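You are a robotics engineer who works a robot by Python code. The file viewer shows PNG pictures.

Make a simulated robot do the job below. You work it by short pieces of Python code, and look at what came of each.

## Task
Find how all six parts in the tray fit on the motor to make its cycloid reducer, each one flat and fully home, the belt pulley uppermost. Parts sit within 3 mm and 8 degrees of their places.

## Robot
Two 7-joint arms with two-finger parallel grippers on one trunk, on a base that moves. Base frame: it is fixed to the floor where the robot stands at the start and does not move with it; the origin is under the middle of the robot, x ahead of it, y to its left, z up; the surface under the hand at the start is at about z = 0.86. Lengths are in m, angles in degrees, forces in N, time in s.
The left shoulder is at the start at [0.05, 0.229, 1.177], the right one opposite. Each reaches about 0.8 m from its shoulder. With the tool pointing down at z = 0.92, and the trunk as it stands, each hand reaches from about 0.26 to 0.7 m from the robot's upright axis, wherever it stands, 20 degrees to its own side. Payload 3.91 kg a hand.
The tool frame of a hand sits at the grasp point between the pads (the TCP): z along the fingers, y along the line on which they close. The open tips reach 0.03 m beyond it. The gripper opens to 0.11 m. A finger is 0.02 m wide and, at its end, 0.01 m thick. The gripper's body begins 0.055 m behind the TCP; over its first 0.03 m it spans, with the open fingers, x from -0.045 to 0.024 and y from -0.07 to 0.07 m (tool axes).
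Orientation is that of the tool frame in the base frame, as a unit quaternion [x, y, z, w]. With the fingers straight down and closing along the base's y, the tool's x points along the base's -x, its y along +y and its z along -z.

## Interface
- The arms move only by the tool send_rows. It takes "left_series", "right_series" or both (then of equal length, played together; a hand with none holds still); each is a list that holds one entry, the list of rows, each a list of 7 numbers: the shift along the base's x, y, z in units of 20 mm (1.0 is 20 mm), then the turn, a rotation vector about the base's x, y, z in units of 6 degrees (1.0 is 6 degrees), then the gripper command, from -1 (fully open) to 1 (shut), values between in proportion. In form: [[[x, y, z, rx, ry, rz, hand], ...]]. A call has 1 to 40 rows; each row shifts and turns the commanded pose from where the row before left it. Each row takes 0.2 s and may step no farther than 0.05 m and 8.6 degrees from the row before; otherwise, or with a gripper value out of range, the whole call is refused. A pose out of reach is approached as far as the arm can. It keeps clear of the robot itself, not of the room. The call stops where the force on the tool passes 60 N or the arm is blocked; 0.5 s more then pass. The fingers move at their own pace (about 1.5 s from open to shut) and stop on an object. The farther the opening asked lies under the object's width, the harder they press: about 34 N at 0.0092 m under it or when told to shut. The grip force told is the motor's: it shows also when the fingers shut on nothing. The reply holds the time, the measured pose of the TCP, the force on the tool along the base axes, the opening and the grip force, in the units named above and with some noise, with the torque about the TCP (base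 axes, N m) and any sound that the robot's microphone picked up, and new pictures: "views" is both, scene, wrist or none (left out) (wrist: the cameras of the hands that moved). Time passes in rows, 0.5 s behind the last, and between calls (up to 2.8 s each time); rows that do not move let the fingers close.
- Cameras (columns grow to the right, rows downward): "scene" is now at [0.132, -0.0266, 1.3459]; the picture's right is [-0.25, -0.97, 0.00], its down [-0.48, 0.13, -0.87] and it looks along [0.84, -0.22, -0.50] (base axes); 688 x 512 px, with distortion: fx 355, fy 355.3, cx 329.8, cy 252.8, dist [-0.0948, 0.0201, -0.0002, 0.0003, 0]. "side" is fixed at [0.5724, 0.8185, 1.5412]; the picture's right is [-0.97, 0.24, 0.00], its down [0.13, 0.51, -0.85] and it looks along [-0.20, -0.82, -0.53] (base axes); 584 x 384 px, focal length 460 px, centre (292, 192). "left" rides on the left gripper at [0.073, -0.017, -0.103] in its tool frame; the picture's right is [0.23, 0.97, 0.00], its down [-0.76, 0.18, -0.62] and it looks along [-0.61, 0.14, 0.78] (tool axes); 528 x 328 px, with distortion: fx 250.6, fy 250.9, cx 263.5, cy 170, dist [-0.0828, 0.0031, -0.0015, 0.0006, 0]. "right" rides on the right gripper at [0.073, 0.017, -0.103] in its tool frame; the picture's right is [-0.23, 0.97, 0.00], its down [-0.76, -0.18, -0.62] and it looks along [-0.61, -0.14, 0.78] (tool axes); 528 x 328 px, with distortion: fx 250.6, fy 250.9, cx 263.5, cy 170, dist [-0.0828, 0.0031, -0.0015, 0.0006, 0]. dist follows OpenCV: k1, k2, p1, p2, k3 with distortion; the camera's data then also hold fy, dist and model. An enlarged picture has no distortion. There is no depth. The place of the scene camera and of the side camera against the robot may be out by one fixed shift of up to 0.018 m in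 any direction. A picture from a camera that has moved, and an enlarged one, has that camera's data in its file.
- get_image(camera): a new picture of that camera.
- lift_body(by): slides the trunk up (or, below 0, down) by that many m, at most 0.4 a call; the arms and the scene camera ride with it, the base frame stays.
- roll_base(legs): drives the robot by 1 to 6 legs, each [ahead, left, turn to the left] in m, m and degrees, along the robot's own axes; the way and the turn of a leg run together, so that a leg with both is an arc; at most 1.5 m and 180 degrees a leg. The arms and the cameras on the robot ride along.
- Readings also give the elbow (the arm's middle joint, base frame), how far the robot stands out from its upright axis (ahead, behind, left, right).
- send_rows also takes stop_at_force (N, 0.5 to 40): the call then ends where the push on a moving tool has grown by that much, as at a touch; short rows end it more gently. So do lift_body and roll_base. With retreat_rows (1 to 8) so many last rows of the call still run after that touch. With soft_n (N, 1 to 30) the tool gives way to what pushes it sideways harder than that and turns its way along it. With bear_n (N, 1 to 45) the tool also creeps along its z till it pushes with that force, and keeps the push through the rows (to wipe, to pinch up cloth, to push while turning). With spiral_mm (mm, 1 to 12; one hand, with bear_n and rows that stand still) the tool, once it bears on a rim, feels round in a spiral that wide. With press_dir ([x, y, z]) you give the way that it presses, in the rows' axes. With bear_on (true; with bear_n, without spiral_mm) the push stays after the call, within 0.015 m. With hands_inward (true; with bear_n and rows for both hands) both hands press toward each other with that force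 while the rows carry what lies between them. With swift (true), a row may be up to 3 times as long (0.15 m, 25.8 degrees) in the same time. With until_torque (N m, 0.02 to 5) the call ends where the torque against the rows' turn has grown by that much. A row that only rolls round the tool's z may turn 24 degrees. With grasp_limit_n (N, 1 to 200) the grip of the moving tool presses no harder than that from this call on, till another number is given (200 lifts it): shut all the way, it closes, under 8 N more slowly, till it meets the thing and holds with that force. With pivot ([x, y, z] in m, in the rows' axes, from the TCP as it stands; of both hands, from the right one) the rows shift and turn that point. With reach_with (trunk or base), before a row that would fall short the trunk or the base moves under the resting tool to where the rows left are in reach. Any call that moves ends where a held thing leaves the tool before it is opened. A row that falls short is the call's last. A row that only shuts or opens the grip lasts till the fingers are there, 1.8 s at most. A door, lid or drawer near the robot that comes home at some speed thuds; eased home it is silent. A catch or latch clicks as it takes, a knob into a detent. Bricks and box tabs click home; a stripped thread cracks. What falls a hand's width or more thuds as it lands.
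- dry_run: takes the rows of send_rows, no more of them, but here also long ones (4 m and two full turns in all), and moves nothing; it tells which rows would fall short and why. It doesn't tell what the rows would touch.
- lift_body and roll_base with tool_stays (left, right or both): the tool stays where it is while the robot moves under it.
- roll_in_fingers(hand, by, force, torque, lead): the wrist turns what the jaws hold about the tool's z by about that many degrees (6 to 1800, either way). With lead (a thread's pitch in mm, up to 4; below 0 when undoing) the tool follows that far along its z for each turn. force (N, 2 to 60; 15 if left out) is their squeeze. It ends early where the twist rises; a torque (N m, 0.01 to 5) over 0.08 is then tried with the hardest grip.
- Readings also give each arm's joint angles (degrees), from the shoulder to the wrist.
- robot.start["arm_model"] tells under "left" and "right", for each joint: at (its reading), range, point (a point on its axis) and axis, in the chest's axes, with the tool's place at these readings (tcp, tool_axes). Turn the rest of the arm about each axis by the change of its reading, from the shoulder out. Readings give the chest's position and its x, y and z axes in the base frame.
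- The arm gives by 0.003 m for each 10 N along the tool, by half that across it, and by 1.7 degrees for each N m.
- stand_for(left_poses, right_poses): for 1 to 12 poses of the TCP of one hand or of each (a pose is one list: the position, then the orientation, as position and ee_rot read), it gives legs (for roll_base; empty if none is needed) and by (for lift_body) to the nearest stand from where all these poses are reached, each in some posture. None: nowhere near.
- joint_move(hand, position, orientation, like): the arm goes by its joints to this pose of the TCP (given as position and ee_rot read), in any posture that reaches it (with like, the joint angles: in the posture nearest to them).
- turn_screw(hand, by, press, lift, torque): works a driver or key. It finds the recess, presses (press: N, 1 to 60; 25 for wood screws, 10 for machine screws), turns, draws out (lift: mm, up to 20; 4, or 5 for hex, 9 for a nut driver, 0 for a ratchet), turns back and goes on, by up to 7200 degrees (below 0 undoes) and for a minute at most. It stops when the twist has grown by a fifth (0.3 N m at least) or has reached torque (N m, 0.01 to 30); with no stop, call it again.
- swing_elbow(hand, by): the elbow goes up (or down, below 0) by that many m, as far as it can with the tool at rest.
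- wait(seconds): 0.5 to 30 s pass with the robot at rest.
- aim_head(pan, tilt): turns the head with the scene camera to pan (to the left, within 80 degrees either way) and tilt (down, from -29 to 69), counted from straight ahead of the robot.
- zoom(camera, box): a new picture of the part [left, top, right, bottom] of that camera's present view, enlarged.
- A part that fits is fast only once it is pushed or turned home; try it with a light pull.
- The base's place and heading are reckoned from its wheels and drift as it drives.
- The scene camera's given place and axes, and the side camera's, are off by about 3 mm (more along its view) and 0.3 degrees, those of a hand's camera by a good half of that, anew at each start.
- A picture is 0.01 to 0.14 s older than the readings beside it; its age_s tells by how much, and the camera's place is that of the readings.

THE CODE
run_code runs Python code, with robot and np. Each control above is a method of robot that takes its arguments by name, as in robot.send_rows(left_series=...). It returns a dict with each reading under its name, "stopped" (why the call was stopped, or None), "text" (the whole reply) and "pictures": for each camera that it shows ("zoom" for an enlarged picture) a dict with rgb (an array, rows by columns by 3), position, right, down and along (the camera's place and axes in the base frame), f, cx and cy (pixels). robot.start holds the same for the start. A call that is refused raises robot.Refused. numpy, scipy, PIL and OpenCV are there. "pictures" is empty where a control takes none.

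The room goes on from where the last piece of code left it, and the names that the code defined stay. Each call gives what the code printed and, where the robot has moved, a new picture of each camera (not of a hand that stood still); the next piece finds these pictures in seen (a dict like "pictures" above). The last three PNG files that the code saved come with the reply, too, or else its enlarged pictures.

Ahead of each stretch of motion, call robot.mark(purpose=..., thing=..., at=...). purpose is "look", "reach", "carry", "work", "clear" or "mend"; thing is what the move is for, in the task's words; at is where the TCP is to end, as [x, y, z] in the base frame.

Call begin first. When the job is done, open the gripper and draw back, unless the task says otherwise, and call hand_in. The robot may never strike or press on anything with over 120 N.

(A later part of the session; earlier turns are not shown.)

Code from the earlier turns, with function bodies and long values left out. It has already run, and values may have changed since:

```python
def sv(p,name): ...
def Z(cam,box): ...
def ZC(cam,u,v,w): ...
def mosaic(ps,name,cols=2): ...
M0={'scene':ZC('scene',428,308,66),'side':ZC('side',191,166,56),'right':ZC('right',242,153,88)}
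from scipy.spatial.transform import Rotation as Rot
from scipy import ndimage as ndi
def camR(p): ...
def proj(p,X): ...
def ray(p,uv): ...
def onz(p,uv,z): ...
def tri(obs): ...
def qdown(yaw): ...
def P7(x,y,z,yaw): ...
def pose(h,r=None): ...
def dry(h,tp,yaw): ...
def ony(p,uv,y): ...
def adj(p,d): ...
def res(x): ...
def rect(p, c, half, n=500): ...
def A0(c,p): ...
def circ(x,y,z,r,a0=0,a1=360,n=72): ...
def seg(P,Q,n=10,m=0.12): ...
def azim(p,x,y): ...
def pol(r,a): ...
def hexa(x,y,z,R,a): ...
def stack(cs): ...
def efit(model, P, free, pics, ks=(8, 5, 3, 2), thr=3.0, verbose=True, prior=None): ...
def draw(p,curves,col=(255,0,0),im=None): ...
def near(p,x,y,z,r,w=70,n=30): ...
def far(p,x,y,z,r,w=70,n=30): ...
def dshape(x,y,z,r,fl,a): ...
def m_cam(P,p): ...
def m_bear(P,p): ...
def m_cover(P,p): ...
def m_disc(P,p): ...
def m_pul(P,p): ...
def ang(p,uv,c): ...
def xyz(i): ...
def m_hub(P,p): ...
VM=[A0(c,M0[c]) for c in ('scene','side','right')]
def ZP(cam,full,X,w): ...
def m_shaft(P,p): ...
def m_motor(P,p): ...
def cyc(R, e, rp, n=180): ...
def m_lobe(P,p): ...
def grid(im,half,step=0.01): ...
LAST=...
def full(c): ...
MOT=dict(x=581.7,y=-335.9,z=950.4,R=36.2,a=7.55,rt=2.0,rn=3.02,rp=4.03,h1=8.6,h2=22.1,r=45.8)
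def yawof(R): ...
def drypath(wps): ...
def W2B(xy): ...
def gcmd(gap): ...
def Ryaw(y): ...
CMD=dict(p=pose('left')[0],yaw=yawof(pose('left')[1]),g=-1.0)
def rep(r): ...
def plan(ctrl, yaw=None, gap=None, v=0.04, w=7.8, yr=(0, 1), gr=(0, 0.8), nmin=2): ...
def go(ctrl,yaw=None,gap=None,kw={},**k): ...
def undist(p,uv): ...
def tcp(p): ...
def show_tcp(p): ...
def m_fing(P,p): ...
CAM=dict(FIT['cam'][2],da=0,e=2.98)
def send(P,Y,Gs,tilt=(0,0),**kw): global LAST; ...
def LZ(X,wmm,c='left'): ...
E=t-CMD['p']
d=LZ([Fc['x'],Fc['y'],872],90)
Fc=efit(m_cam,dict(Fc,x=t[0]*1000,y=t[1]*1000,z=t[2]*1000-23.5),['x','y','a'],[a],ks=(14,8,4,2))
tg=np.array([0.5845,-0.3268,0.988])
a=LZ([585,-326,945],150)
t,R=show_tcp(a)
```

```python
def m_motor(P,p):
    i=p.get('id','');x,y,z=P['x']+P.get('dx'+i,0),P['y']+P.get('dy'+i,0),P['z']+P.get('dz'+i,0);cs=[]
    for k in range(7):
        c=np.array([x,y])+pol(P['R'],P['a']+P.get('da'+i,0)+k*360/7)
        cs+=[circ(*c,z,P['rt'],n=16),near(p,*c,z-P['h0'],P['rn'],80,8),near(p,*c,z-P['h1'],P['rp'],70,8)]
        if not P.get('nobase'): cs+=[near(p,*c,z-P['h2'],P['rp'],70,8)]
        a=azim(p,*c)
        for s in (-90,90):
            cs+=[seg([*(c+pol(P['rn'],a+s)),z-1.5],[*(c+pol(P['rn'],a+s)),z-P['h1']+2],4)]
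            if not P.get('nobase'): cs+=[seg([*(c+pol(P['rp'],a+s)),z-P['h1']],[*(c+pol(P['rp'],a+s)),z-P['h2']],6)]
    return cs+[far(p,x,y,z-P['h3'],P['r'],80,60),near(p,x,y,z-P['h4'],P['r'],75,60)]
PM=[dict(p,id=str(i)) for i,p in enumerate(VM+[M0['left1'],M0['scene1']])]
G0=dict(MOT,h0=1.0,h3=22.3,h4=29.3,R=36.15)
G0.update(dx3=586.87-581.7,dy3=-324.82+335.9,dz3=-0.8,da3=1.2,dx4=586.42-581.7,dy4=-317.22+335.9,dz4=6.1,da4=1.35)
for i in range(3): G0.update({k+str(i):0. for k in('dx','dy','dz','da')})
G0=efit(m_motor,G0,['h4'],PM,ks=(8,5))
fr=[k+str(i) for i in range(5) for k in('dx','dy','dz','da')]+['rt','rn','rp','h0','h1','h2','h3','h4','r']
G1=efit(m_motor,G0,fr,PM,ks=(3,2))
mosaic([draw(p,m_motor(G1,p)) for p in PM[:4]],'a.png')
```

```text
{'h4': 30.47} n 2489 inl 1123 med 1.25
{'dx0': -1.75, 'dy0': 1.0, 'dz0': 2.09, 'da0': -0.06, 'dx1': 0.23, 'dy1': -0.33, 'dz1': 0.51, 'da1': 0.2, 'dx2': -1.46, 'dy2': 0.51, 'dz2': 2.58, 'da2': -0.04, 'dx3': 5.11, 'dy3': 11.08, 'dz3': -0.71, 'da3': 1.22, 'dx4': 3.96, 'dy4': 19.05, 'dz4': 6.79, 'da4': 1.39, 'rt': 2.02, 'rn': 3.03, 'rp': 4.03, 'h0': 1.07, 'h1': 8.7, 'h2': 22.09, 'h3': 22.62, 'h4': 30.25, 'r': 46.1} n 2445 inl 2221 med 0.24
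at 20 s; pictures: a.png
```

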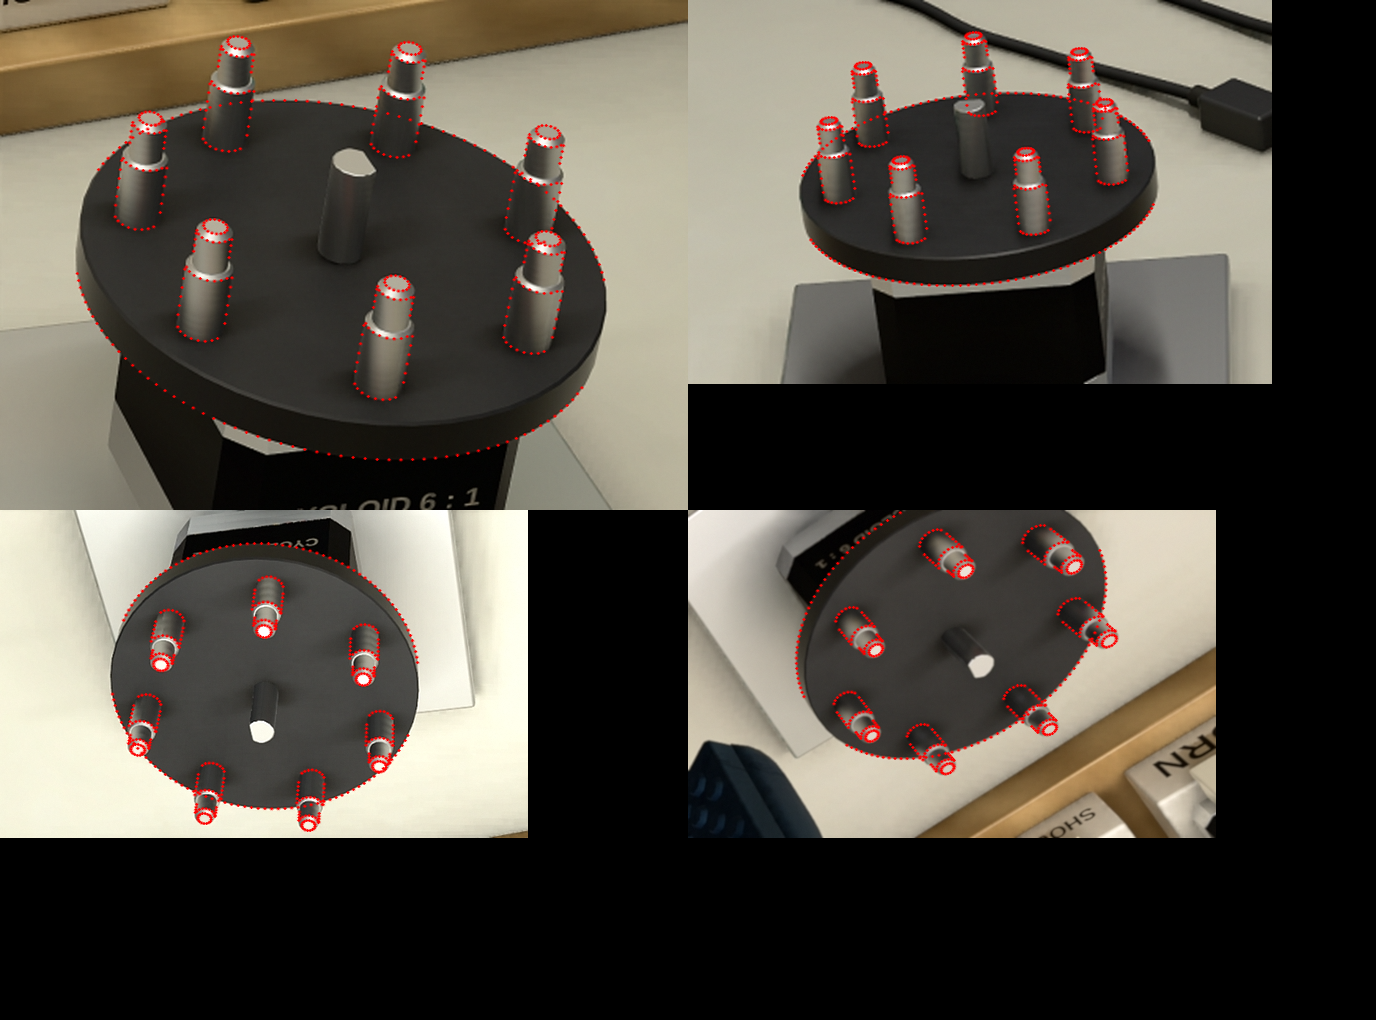

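```python
MB=dict({k:G1[k] for k in('R','rt','rn','rp','h0','h1','h2','h3','h4','r')},x=586.4,y=-324.6,z=950.4,a=8.7)
MC=np.array([MB['x'],MB['y'],MB['z']]);AE=8.7-2*360/7
def tomot(p,F):
    q=dict(p);R=Rot.from_euler('z',MB['a']-F['a'],degrees=True)
    q['position']=R.apply(p['position']-np.array([F['x'],F['y'],F['z']])/1000)+MC/1000
    for k in ('right','down','along'): q[k]=R.apply(p[k])
    return q
def nofing(p,dil=4):
    im=ndi.gaussian_filter(np.asarray(p['rgb'],float),(1,1,0));m=(im[...,2]>1.25*im[...,0]+3)&(im[...,2]>im[...,1]*1.02)
    m=ndi.binary_opening(m,iterations=2)
    return dict(p,mask=~ndi.binary_dilation(m,iterations=dil))
REG={'side':dict(MB,x=581.93,y=-336.23,z=950.91,a=7.7),'scene':dict(MB,x=585.66,y=-316.85,z=957.19,a=8.94),'left':dict(MB,x=585.5,y=-325.5,z=951)}
def getz(c,X,w):
    if c=='side':
        return nofing(A0(c,LZ(np.array(X)+[-4.5,4,6],w,c)))
    return nofing(LZ(X,w,c))
def register(extra={},cams=('left','side','scene')):
    ims=[]
    for c in cams:
        F=dict(REG[c],**extra);p=getz(c,[F['x'],F['y'],F['z']-14],{'left':165,'side':125,'scene':125}[c])
        F=efit(m_motor,F,['x','y'],[p],ks=(8,5),verbose=False)
        F=efit(m_motor,F,['x','y','z','a'] if c=='left' else ['x','y'],[p],ks=(4,3,2,2))
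        REG[c]={k:F[k] for k in MB};ims.append(draw(p,m_motor(F,p)))
    return ims
def partpics(X,w,cams=('left','side','scene')):
    o=[]
    for c in cams:
        F=REG[c];o.append(tomot(getz(c,np.array(X)-MC+[F['x'],F['y'],F['z']],w),F))
    return o
mosaic(register(),'a.png')
F=REG['left'];X=t*1000-[0,0,23.7]-[F['x'],F['y'],F['z']]+MC
PP=partpics(X-[0,0,3],60)
def m_cam2(P,p):
    h=np.array([P['x'],P['y']])-pol(P['e'],P['a'])
    return m_cam(P,p)+([far(p,*h,P['z']-P['h'],P['rh'],40,12)] if p['position'][2]<1.2 else [])
Fc=dict(CAM,x=X[0],y=X[1],z=X[2],a=AE)
for p in PP[:2]: efit(m_cam2,Fc,['x','y','a'],[p],ks=(10,6,3,2))
Fc=efit(m_cam2,Fc,['x','y','z','a'],PP[:2],ks=(10,6,3,2))
print('hole off',np.array([Fc['x'],Fc['y']])-pol(Fc['e'],Fc['a'])-MC[:2],'ang',Fc['a']-AE,'bottom above plate',Fc['z']-8-(950.4-22.1))
mosaic([draw(p,m_shaft(dict(x=MC[0],y=MC[1],z=948.6,r=3.92,fl=2.75,a=AE),p),(0,255,0),draw(p,m_cam2(Fc,p))) for p in PP],'b.png')
```

```text
{'x': 587.37, 'y': -324.16, 'z': 947.62, 'a': 8.02} n 247 inl 118 med 1.12
{'x': 581.98, 'y': -336.43} n 442 inl 371 med 0.5
{'x': 585.67, 'y': -316.9} n 413 inl 382 med 0.25
{'x': 585.14, 'y': -328.77, 'a': -88.78} n 142 inl 110 med 0.51
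{'x': 587.49, 'y': -330.08, 'a': -94.64} n 44 inl 28 med 0.46
{'x': 585.18, 'y': -328.98, 'z': 968.03, 'a': -88.43} n 189 inl 134 med 0.5
hole off [-1.3058 -1.3963] ang 5.729273431717161 bottom above plate 31.73123826469964
at 20 s; pictures: a.png, b.png
```

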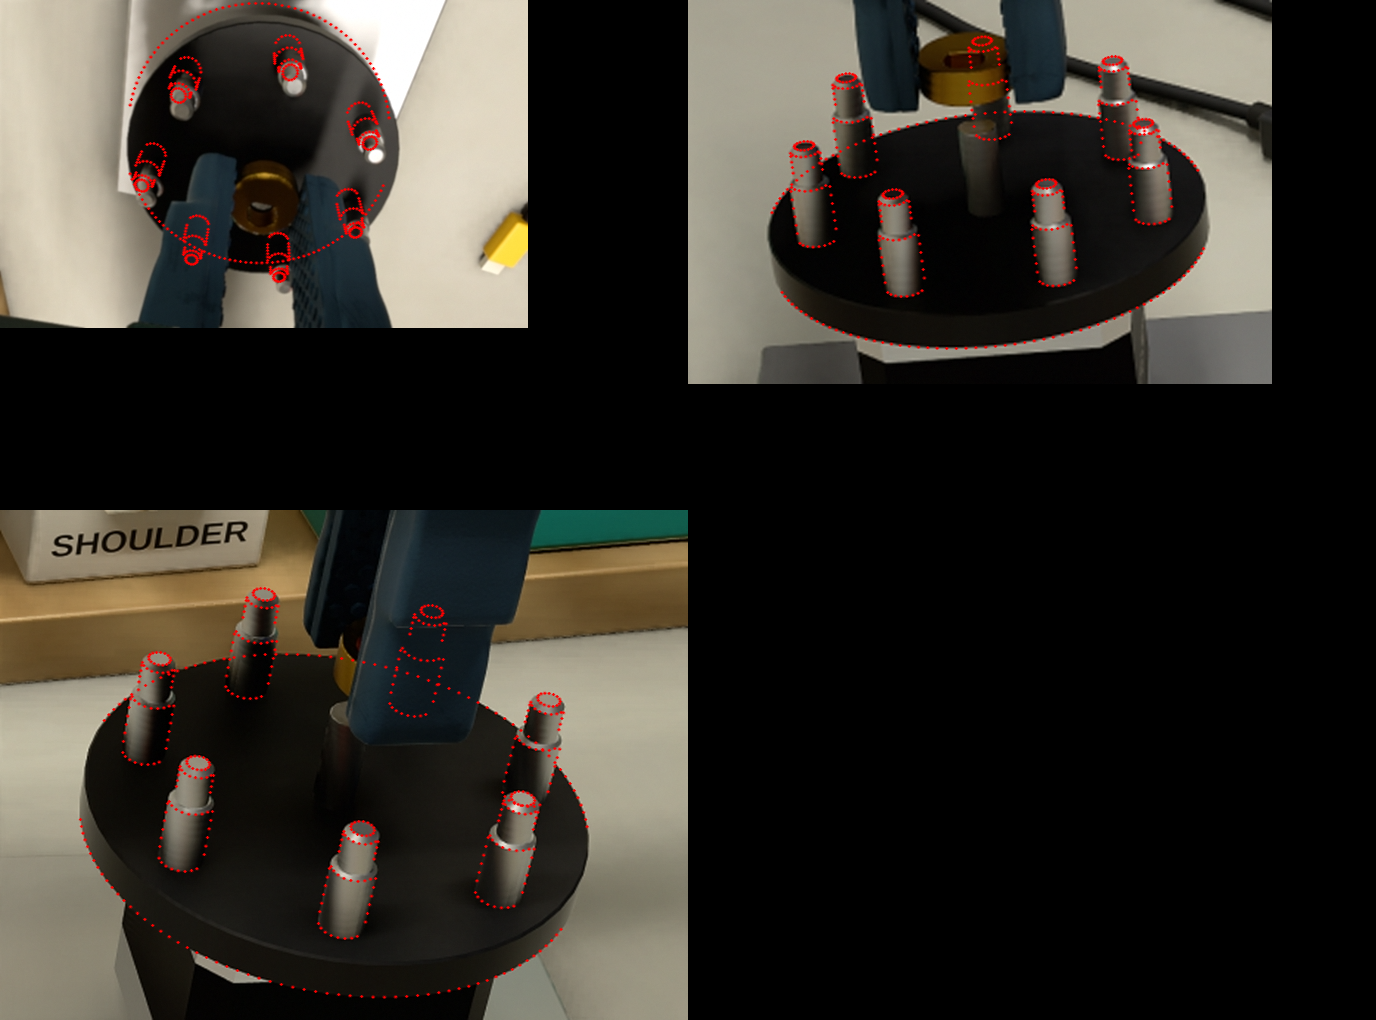

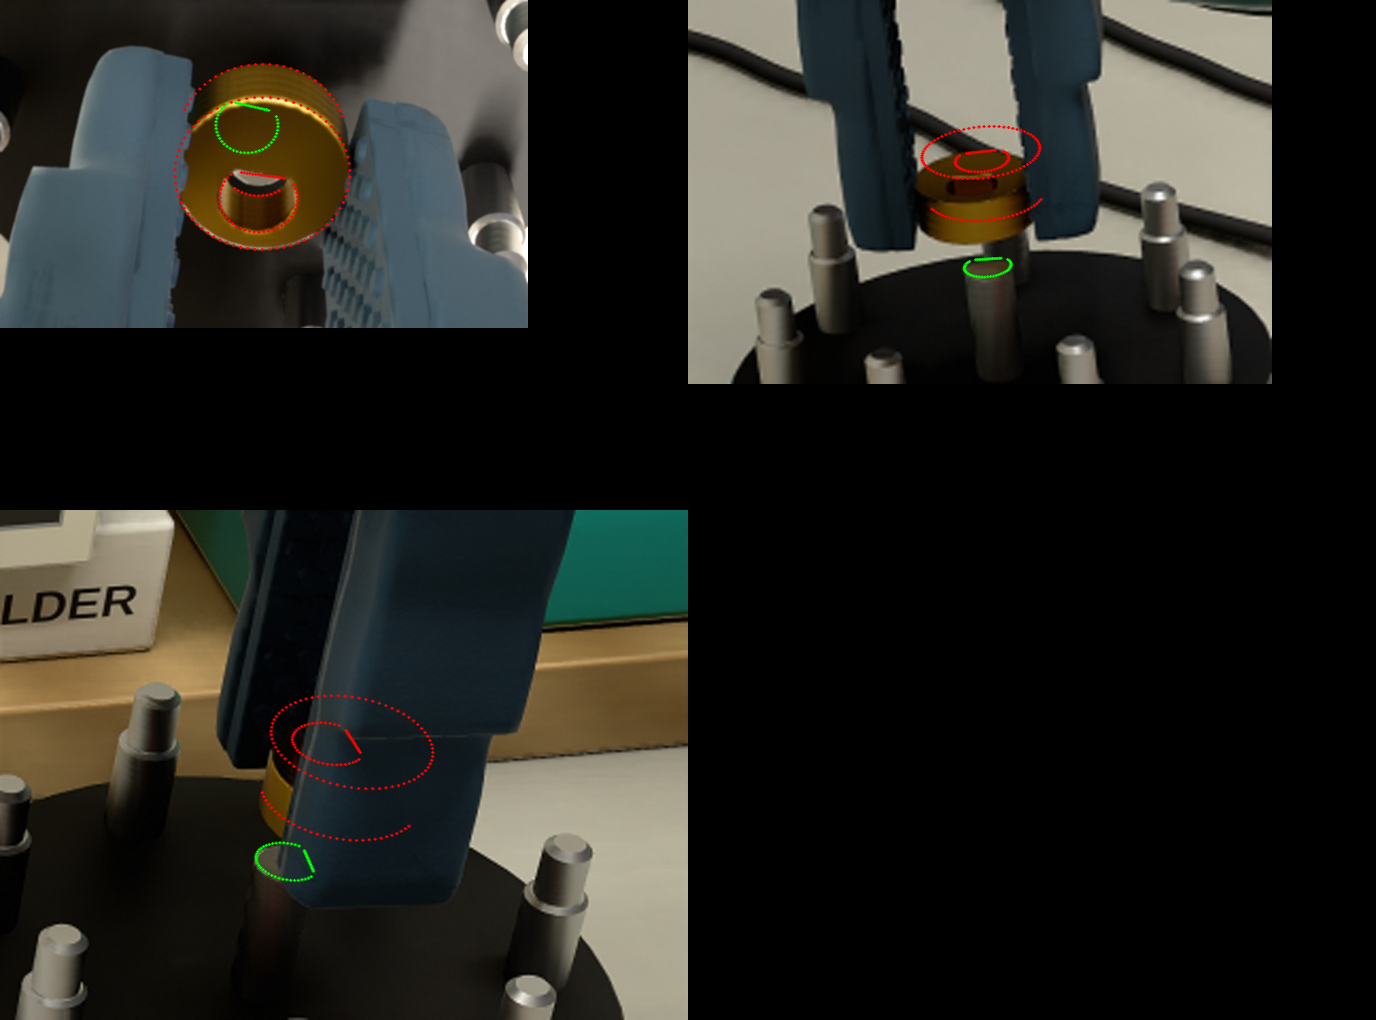

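```python
def coarse(model,P,p,rng=30):
    im=np.asarray(p['rgb'],float);gx=ndi.gaussian_filter(im,(1.2,1.2,0),order=(0,1,0));gy=ndi.gaussian_filter(im,(1.2,1.2,0),order=(1,0,0))
    if 'mask' in p: gx=gx*p['mask'][...,None];gy=gy*p['mask'][...,None]
    X,T=stack(model(P,p));uv=proj(p,X);t=proj(p,X+T*1e-5)-uv;t/=np.linalg.norm(t,axis=1)[:,None];H,W=im.shape[:2];best=(-1,0,0)
    for du in range(-rng,rng+1):
        for dv in range(-rng,rng+1):
            u=np.clip((uv[:,0]+du).round().astype(int),0,W-1);v=np.clip((uv[:,1]+dv).round().astype(int),0,H-1)
            gn=np.linalg.norm(gx[v,u]*t[:,1:2]-gy[v,u]*t[:,0:1],axis=1);gt=np.linalg.norm(gx[v,u]*t[:,0:1]+gy[v,u]*t[:,1:2],axis=1)
            s=np.sqrt(np.clip(gn-gt,0,25)).sum()
            if s>best[0]: best=(s,du,dv)
    c=np.array([P['x'],P['y'],P['z']])/1000;q=onz(p,proj(p,c)[0]+best[1:],c[2])[0]*1000
    return dict(P,x=q[0],y=q[1])
def grey(p,dil=3):
    im=ndi.gaussian_filter(np.asarray(p['rgb'],float),(1,1,0));m=(im.max(2)-im.min(2))>0.35*im.max(2)+6
    m=ndi.binary_opening(m,iterations=2)
    return dict(p,mask=p['mask']&~ndi.binary_dilation(m,iterations=dil))
def register(extra={},cams=('left','side','scene')):
    ims=[]
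    for c in cams:
        F=dict(REG[c],**extra);p=grey(getz(c,[F['x'],F['y'],F['z']-14],{'left':165,'side':125,'scene':125}[c]))
        F=coarse(m_motor,F,p,25 if c=='left' else 12)
        F=efit(m_motor,F,['x','y','z','a'] if c=='left' else ['x','y'],[p],ks=(4,3,2,2))
        REG[c]={k:F[k] for k in MB};ims.append(draw(p,m_motor(F,p)))
    return ims
REG['left']=dict(MB,x=585.5,y=-325.5,z=951)
mosaic(register(),'a.png')
F=REG['left'];X=t*1000-[0,0,23.7]-[F['x'],F['y'],F['z']]+MC
PP=partpics(X-[0,0,3],60)
Fc=dict(CAM,x=X[0],y=X[1],z=X[2],a=AE);print(X)
for p in PP[:2]: efit(m_cam2,coarse(m_cam2,Fc,p,15),['x','y','a'],[p],ks=(4,3,2))
Fc=efit(m_cam2,coarse(m_cam2,Fc,PP[0],15),['x','y','z','a'],PP[:2],ks=(8,5,3,2))
print('hole off',np.array([Fc['x'],Fc['y']])-pol(Fc['e'],Fc['a'])-MC[:2],'ang',Fc['a']-AE,'bottom above plate',Fc['z']-8-(950.4-22.1))
SHF=dict(x=MC[0],y=MC[1],z=948.6,r=3.92,fl=2.75,a=AE)
mosaic([draw(p,m_shaft(SHF,p),(0,255,0),draw(p,m_cam2(Fc,p))) for p in PP]+[grid(rect(PP[0],np.array([Fc['x'],Fc['y'],Fc['z']])/1000,0.012,480),0.012,0.002)],'b.png')
```

```text
{'x': 585.51, 'y': -321.97, 'z': 951.5, 'a': 8.68} n 327 inl 248 med 0.49
{'x': 581.97, 'y': -336.43} n 437 inl 384 med 0.49
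{'x': 585.67, 'y': -316.9} n 366 inl 337 med 0.25
[ 586.6604 -330.5979  963.7171]
{'x': 586.92, 'y': -330.95, 'a': -90.03} n 141 inl 109 med 0.5
{'x': 586.88, 'y': -328.58, 'a': -96.48} n 113 inl 85 med 0.51
{'x': 586.87, 'y': -330.47, 'z': 962.8, 'a': -94.02} n 257 inl 169 med 0.61
hole off [ 0.68   -2.9009] ang 0.13284270520065888 bottom above plate 26.502948814105025
at 20 s; pictures: a.png, b.png
```

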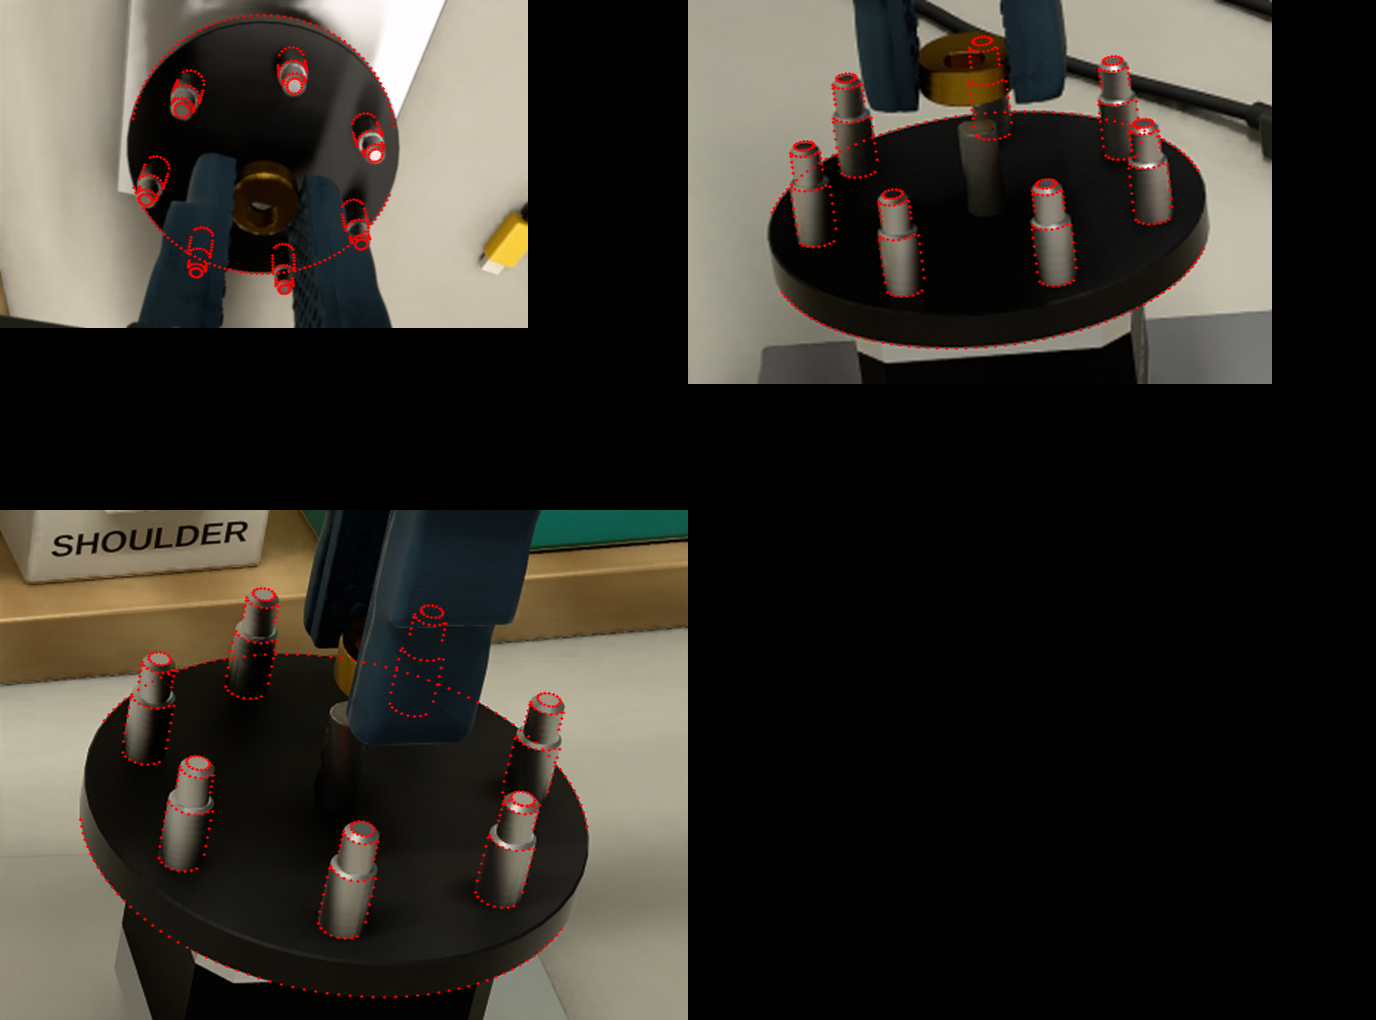

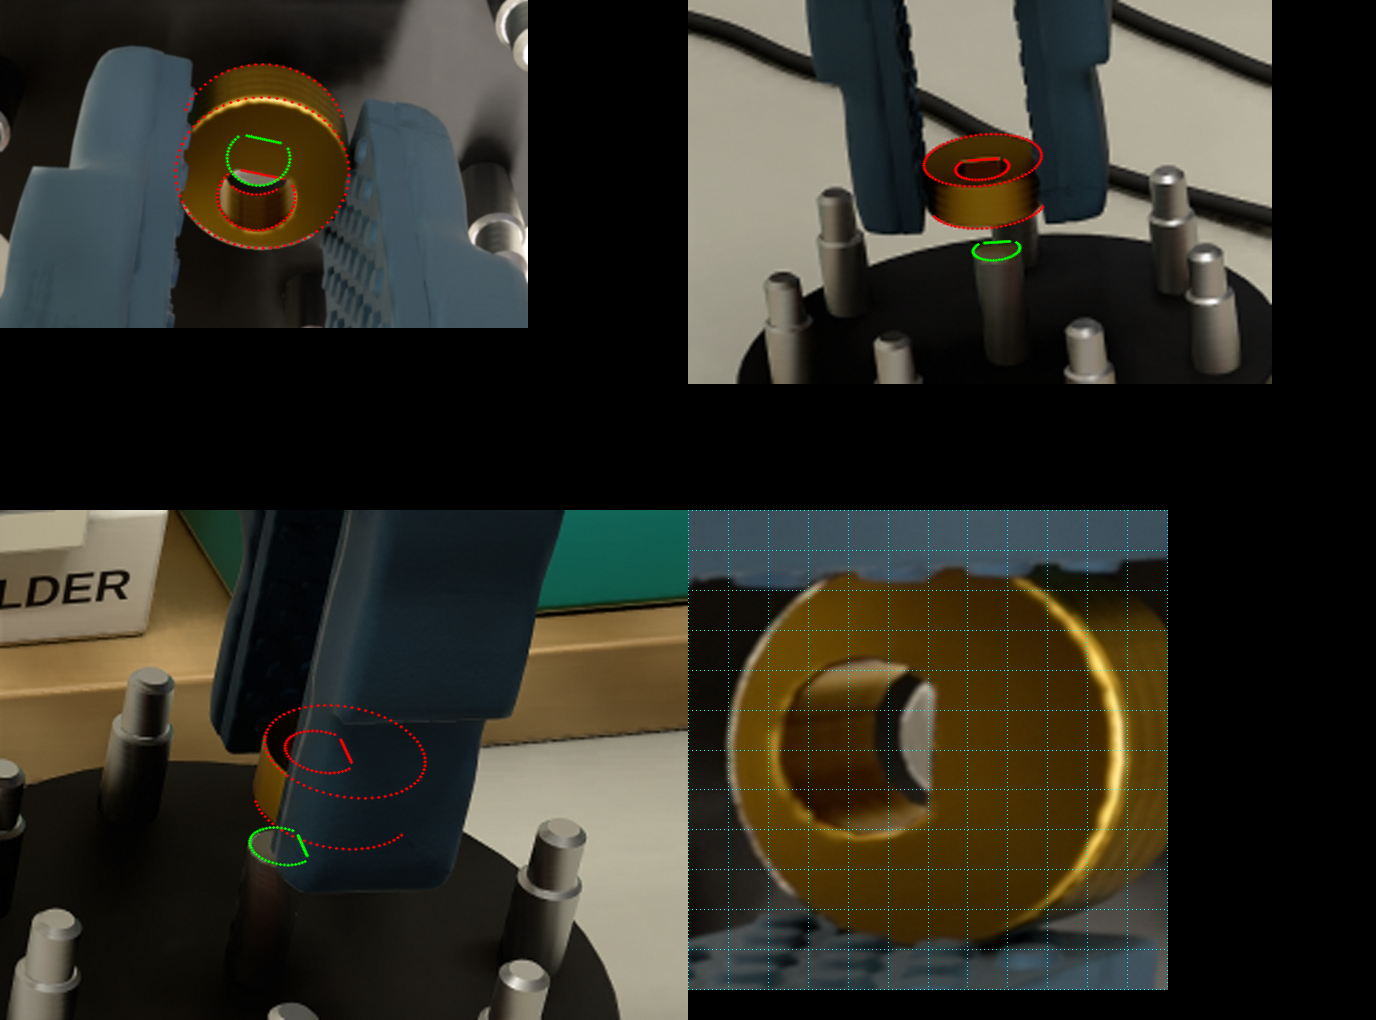

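```python
def nudge(d,dyaw=0,n=3,**kw):
    u=(np.arange(n)+1)/n
    return send(CMD['p']+u[:,None]*np.array(d)/1000,CMD['yaw']+u*dyaw,[CMD['g']]*n,**kw)
ZPL=950.4-22.1
def meas_cam(F):
    mosaic(register(),'a.png');PP=partpics([F['x'],F['y'],F['z']-3],60)
    F=efit(m_cam2,coarse(m_cam2,F,PP[0],15),['x','y','z'],PP[:2],ks=(8,5,3,2))
    print('hole off',np.array([F['x'],F['y']])-pol(F['e'],F['a'])-MC[:2],'bottom above plate',F['z']-8-ZPL)
    mosaic([draw(p,m_shaft(SHF,p),(0,255,0),draw(p,m_cam2(F,p))) for p in PP]+[PP[0]],'b.png');return F
nudge([-0.6,2.9,-4.3],-0.4)
Fc=meas_cam(dict(Fc,x=Fc['x']-0.6,y=Fc['y']+2.9,z=Fc['z']-4.3,a=AE))
```

```text
t 20.9 stop None p [ 585.  -325.4  984. ] err [ 1.1 -1.5  0.3] yaw 86.03 (85.85) tilt [0.01 0.16] F [-0.1, 0.0, -0.3] T [-0.02, 0.0, 0.02] gap 0.0187 27.4 q [91.9, 51.9, -93.5, 77.2, -88.4, 88.5, -10.5] elb [0.533, -0.031, 1.1819] chest [0.0043, -0.0532, 1.1775]
  >> left joints allow a turn about the tool's z of: [160.0, -180.0]
{'x': 584.56, 'y': -321.25, 'z': 950.88, 'a': 8.77} n 333 inl 259 med 0.48
{'x': 581.98, 'y': -336.42} n 437 inl 364 med 0.5
{'x': 585.7, 'y': -316.91} n 365 inl 340 med 0.25
{'x': 586.49, 'y': -327.66, 'z': 958.52} n 267 inl 179 med 0.62
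hole off [ 0.305  -0.0875] bottom above plate 22.217548276460434
at 21 s; pictures: scene, left, side, a.png, b.png
```

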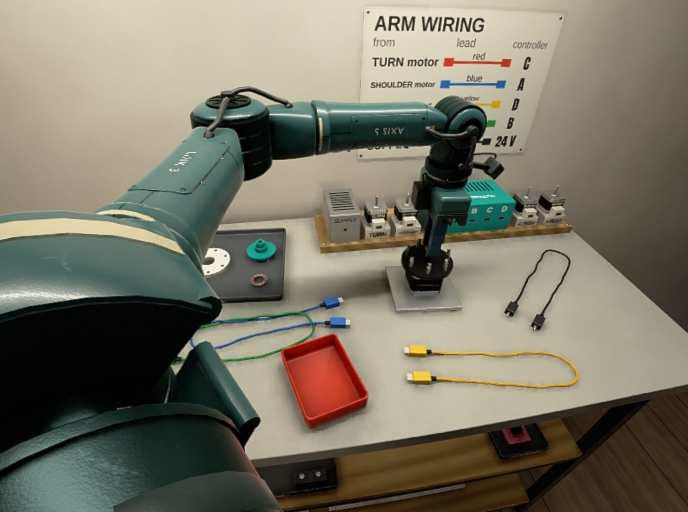

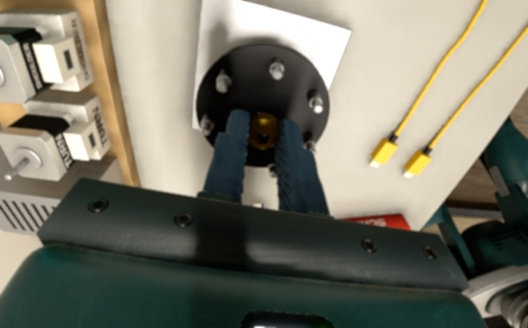

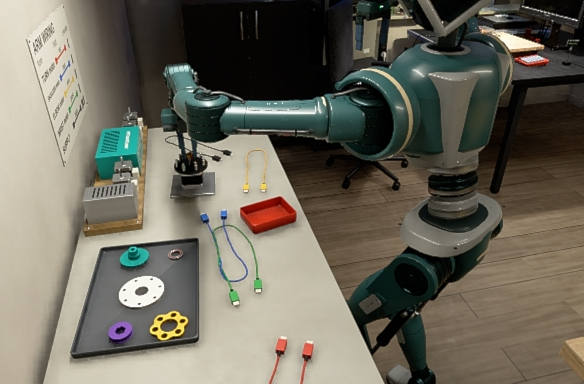

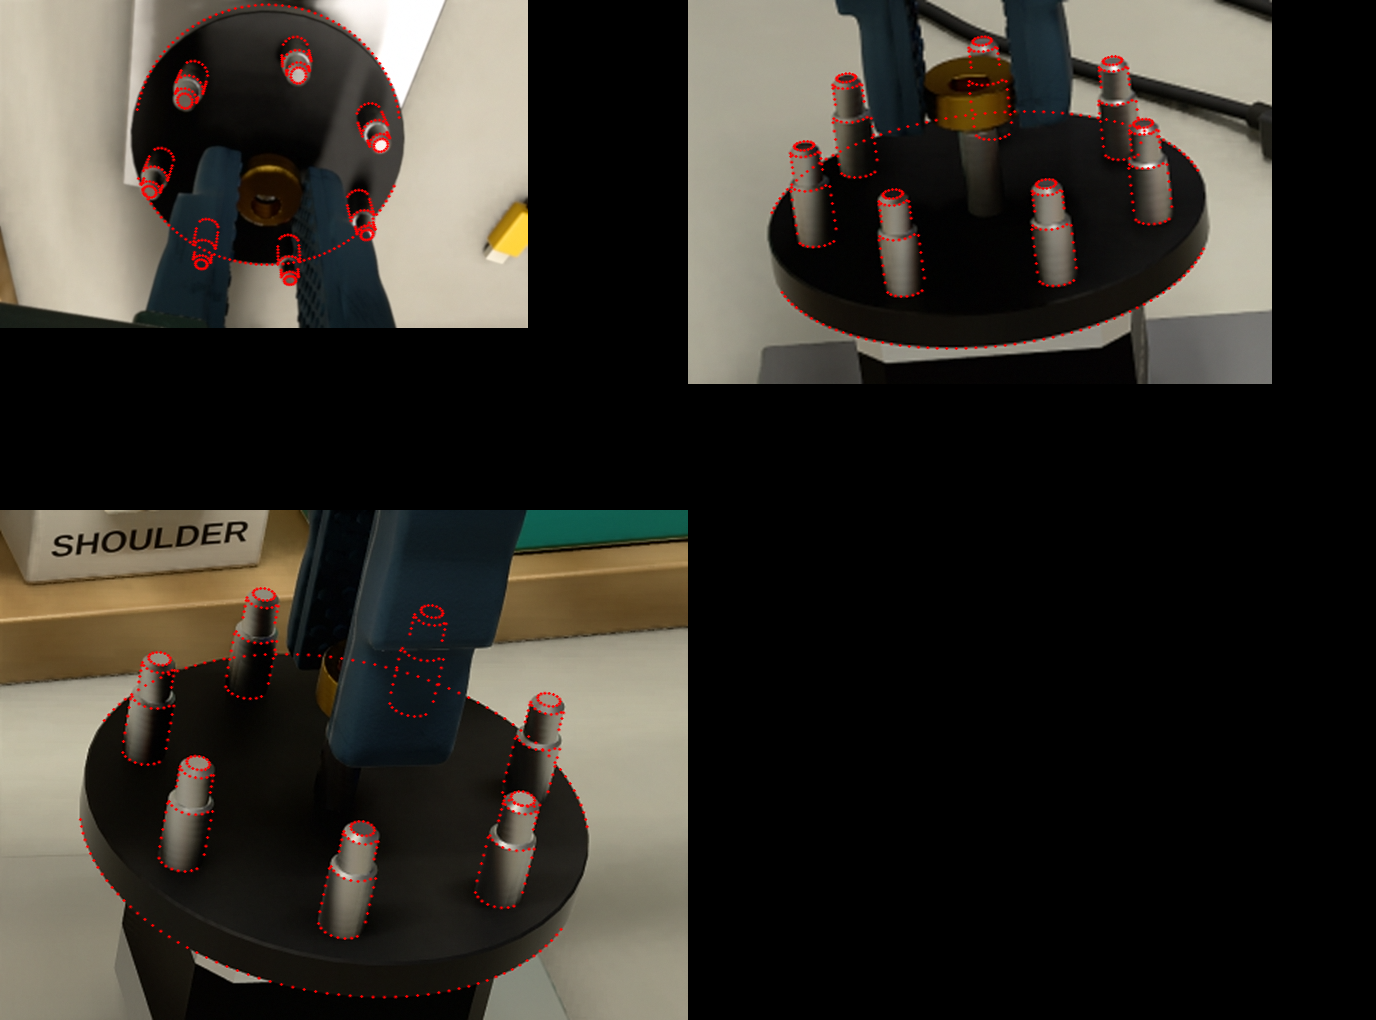

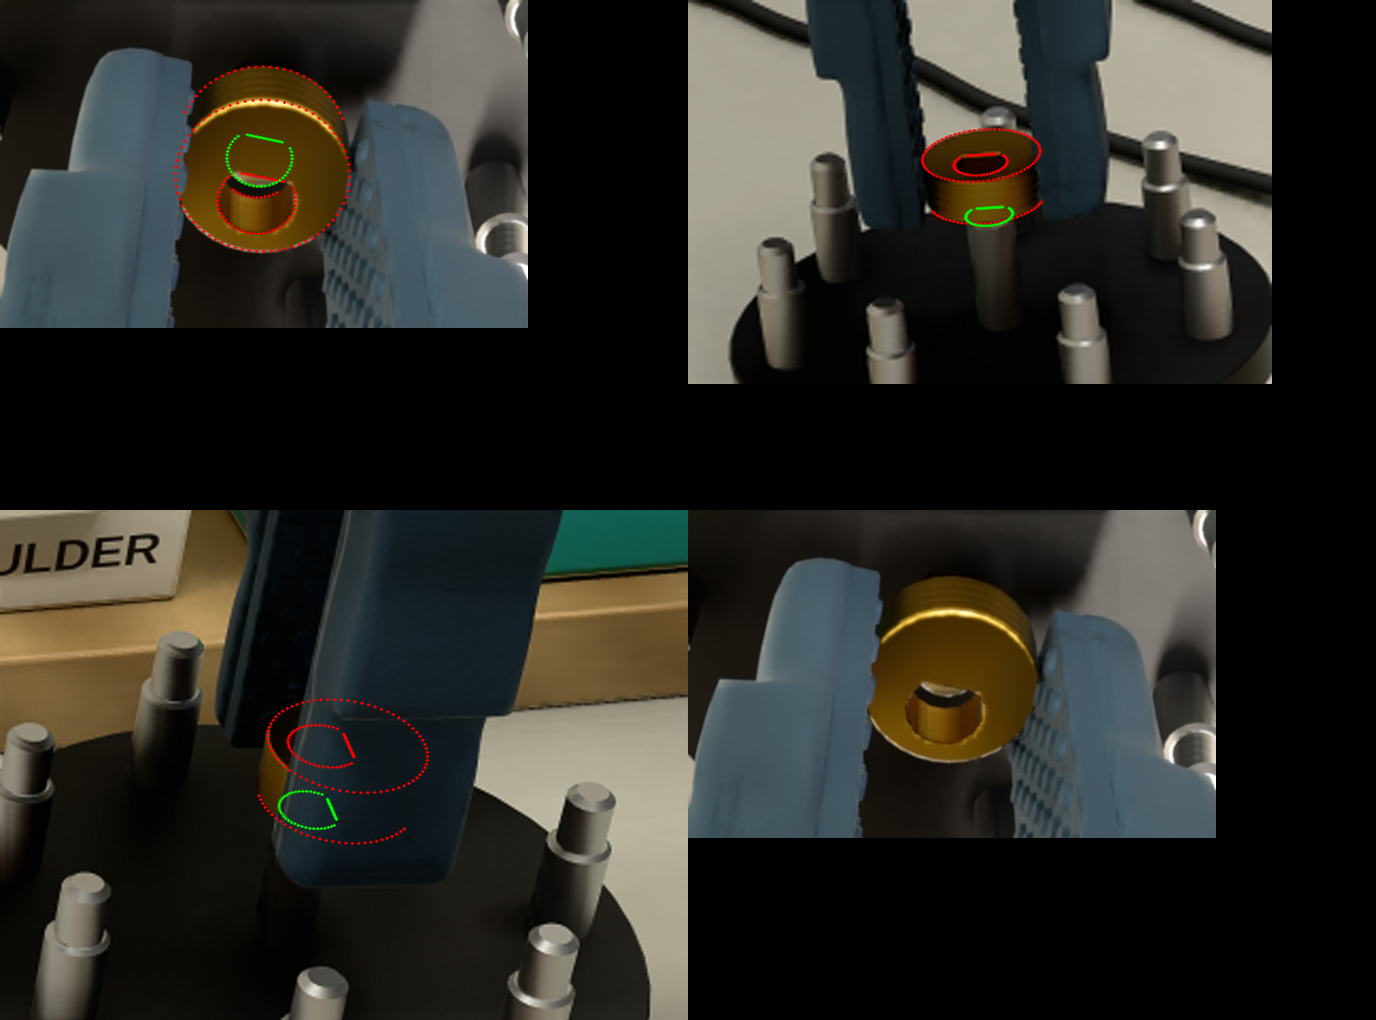

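```python
def insert(dxy,steps,dyaw=0,f=5):
    z=-np.cumsum(steps);P=CMD['p']+np.c_[np.full(len(z),dxy[0]),np.full(len(z),dxy[1]),z]/1000
    return send(P,[CMD['yaw']+dyaw]*len(z),[CMD['g']]*len(z),stop_at_force=f)
robot.mark(purpose='carry',thing='eccentric cam',at=[0.585,-0.3254,0.9615])
print(CMD)
insert([-0.25,0.05],[0.4,0.8,1,1,1.5,2.5,3.5,3.5,3.5,2.5,1.2,0.8,0.5])
print(CMD)
Fc=meas_cam(dict(Fc,z=ZPL+8 if not LAST['stopped'] else LAST['left_position'][2]*1000-25.5))
```

```text
{'p': array([ 0.5839, -0.3239,  0.9837]), 'yaw': 85.85, 'g': 1.0}
t 23.8 stop None p [ 586.  -325.7  963. ] err [ 2.35 -1.85  2.  ] yaw 86.03 (85.85) tilt [0.01 0.16] F [1.3, -0.9, 1.9] T [0.01, 0.01, -0.03] gap 0.0187 27.6 q [89.5, 51.7, -93.9, 77.0, -89.3, 85.9, -10.5] elb [0.5318, -0.0286, 1.1739] chest [0.0042, -0.0531, 1.1775]
  >> left joints allow a turn about the tool's z of: [160.0, -180.0]
{'p': array([ 0.5837, -0.3238,  0.961 ]), 'yaw': 85.85, 'g': 1.0}
{'x': 585.86, 'y': -321.54, 'z': 951.03, 'a': 8.66} n 309 inl 246 med 0.47
{'x': 581.96, 'y': -336.4} n 415 inl 362 med 0.5
{'x': 585.79, 'y': -316.86} n 341 inl 316 med 0.25
{'x': 586.25, 'y': -327.67, 'z': 936.11} n 198 inl 145 med 0.46
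hole off [ 0.0684 -0.1018] bottom above plate -0.18864085933034858
at 24 s; pictures: scene, left, side, a.png, b.png
```

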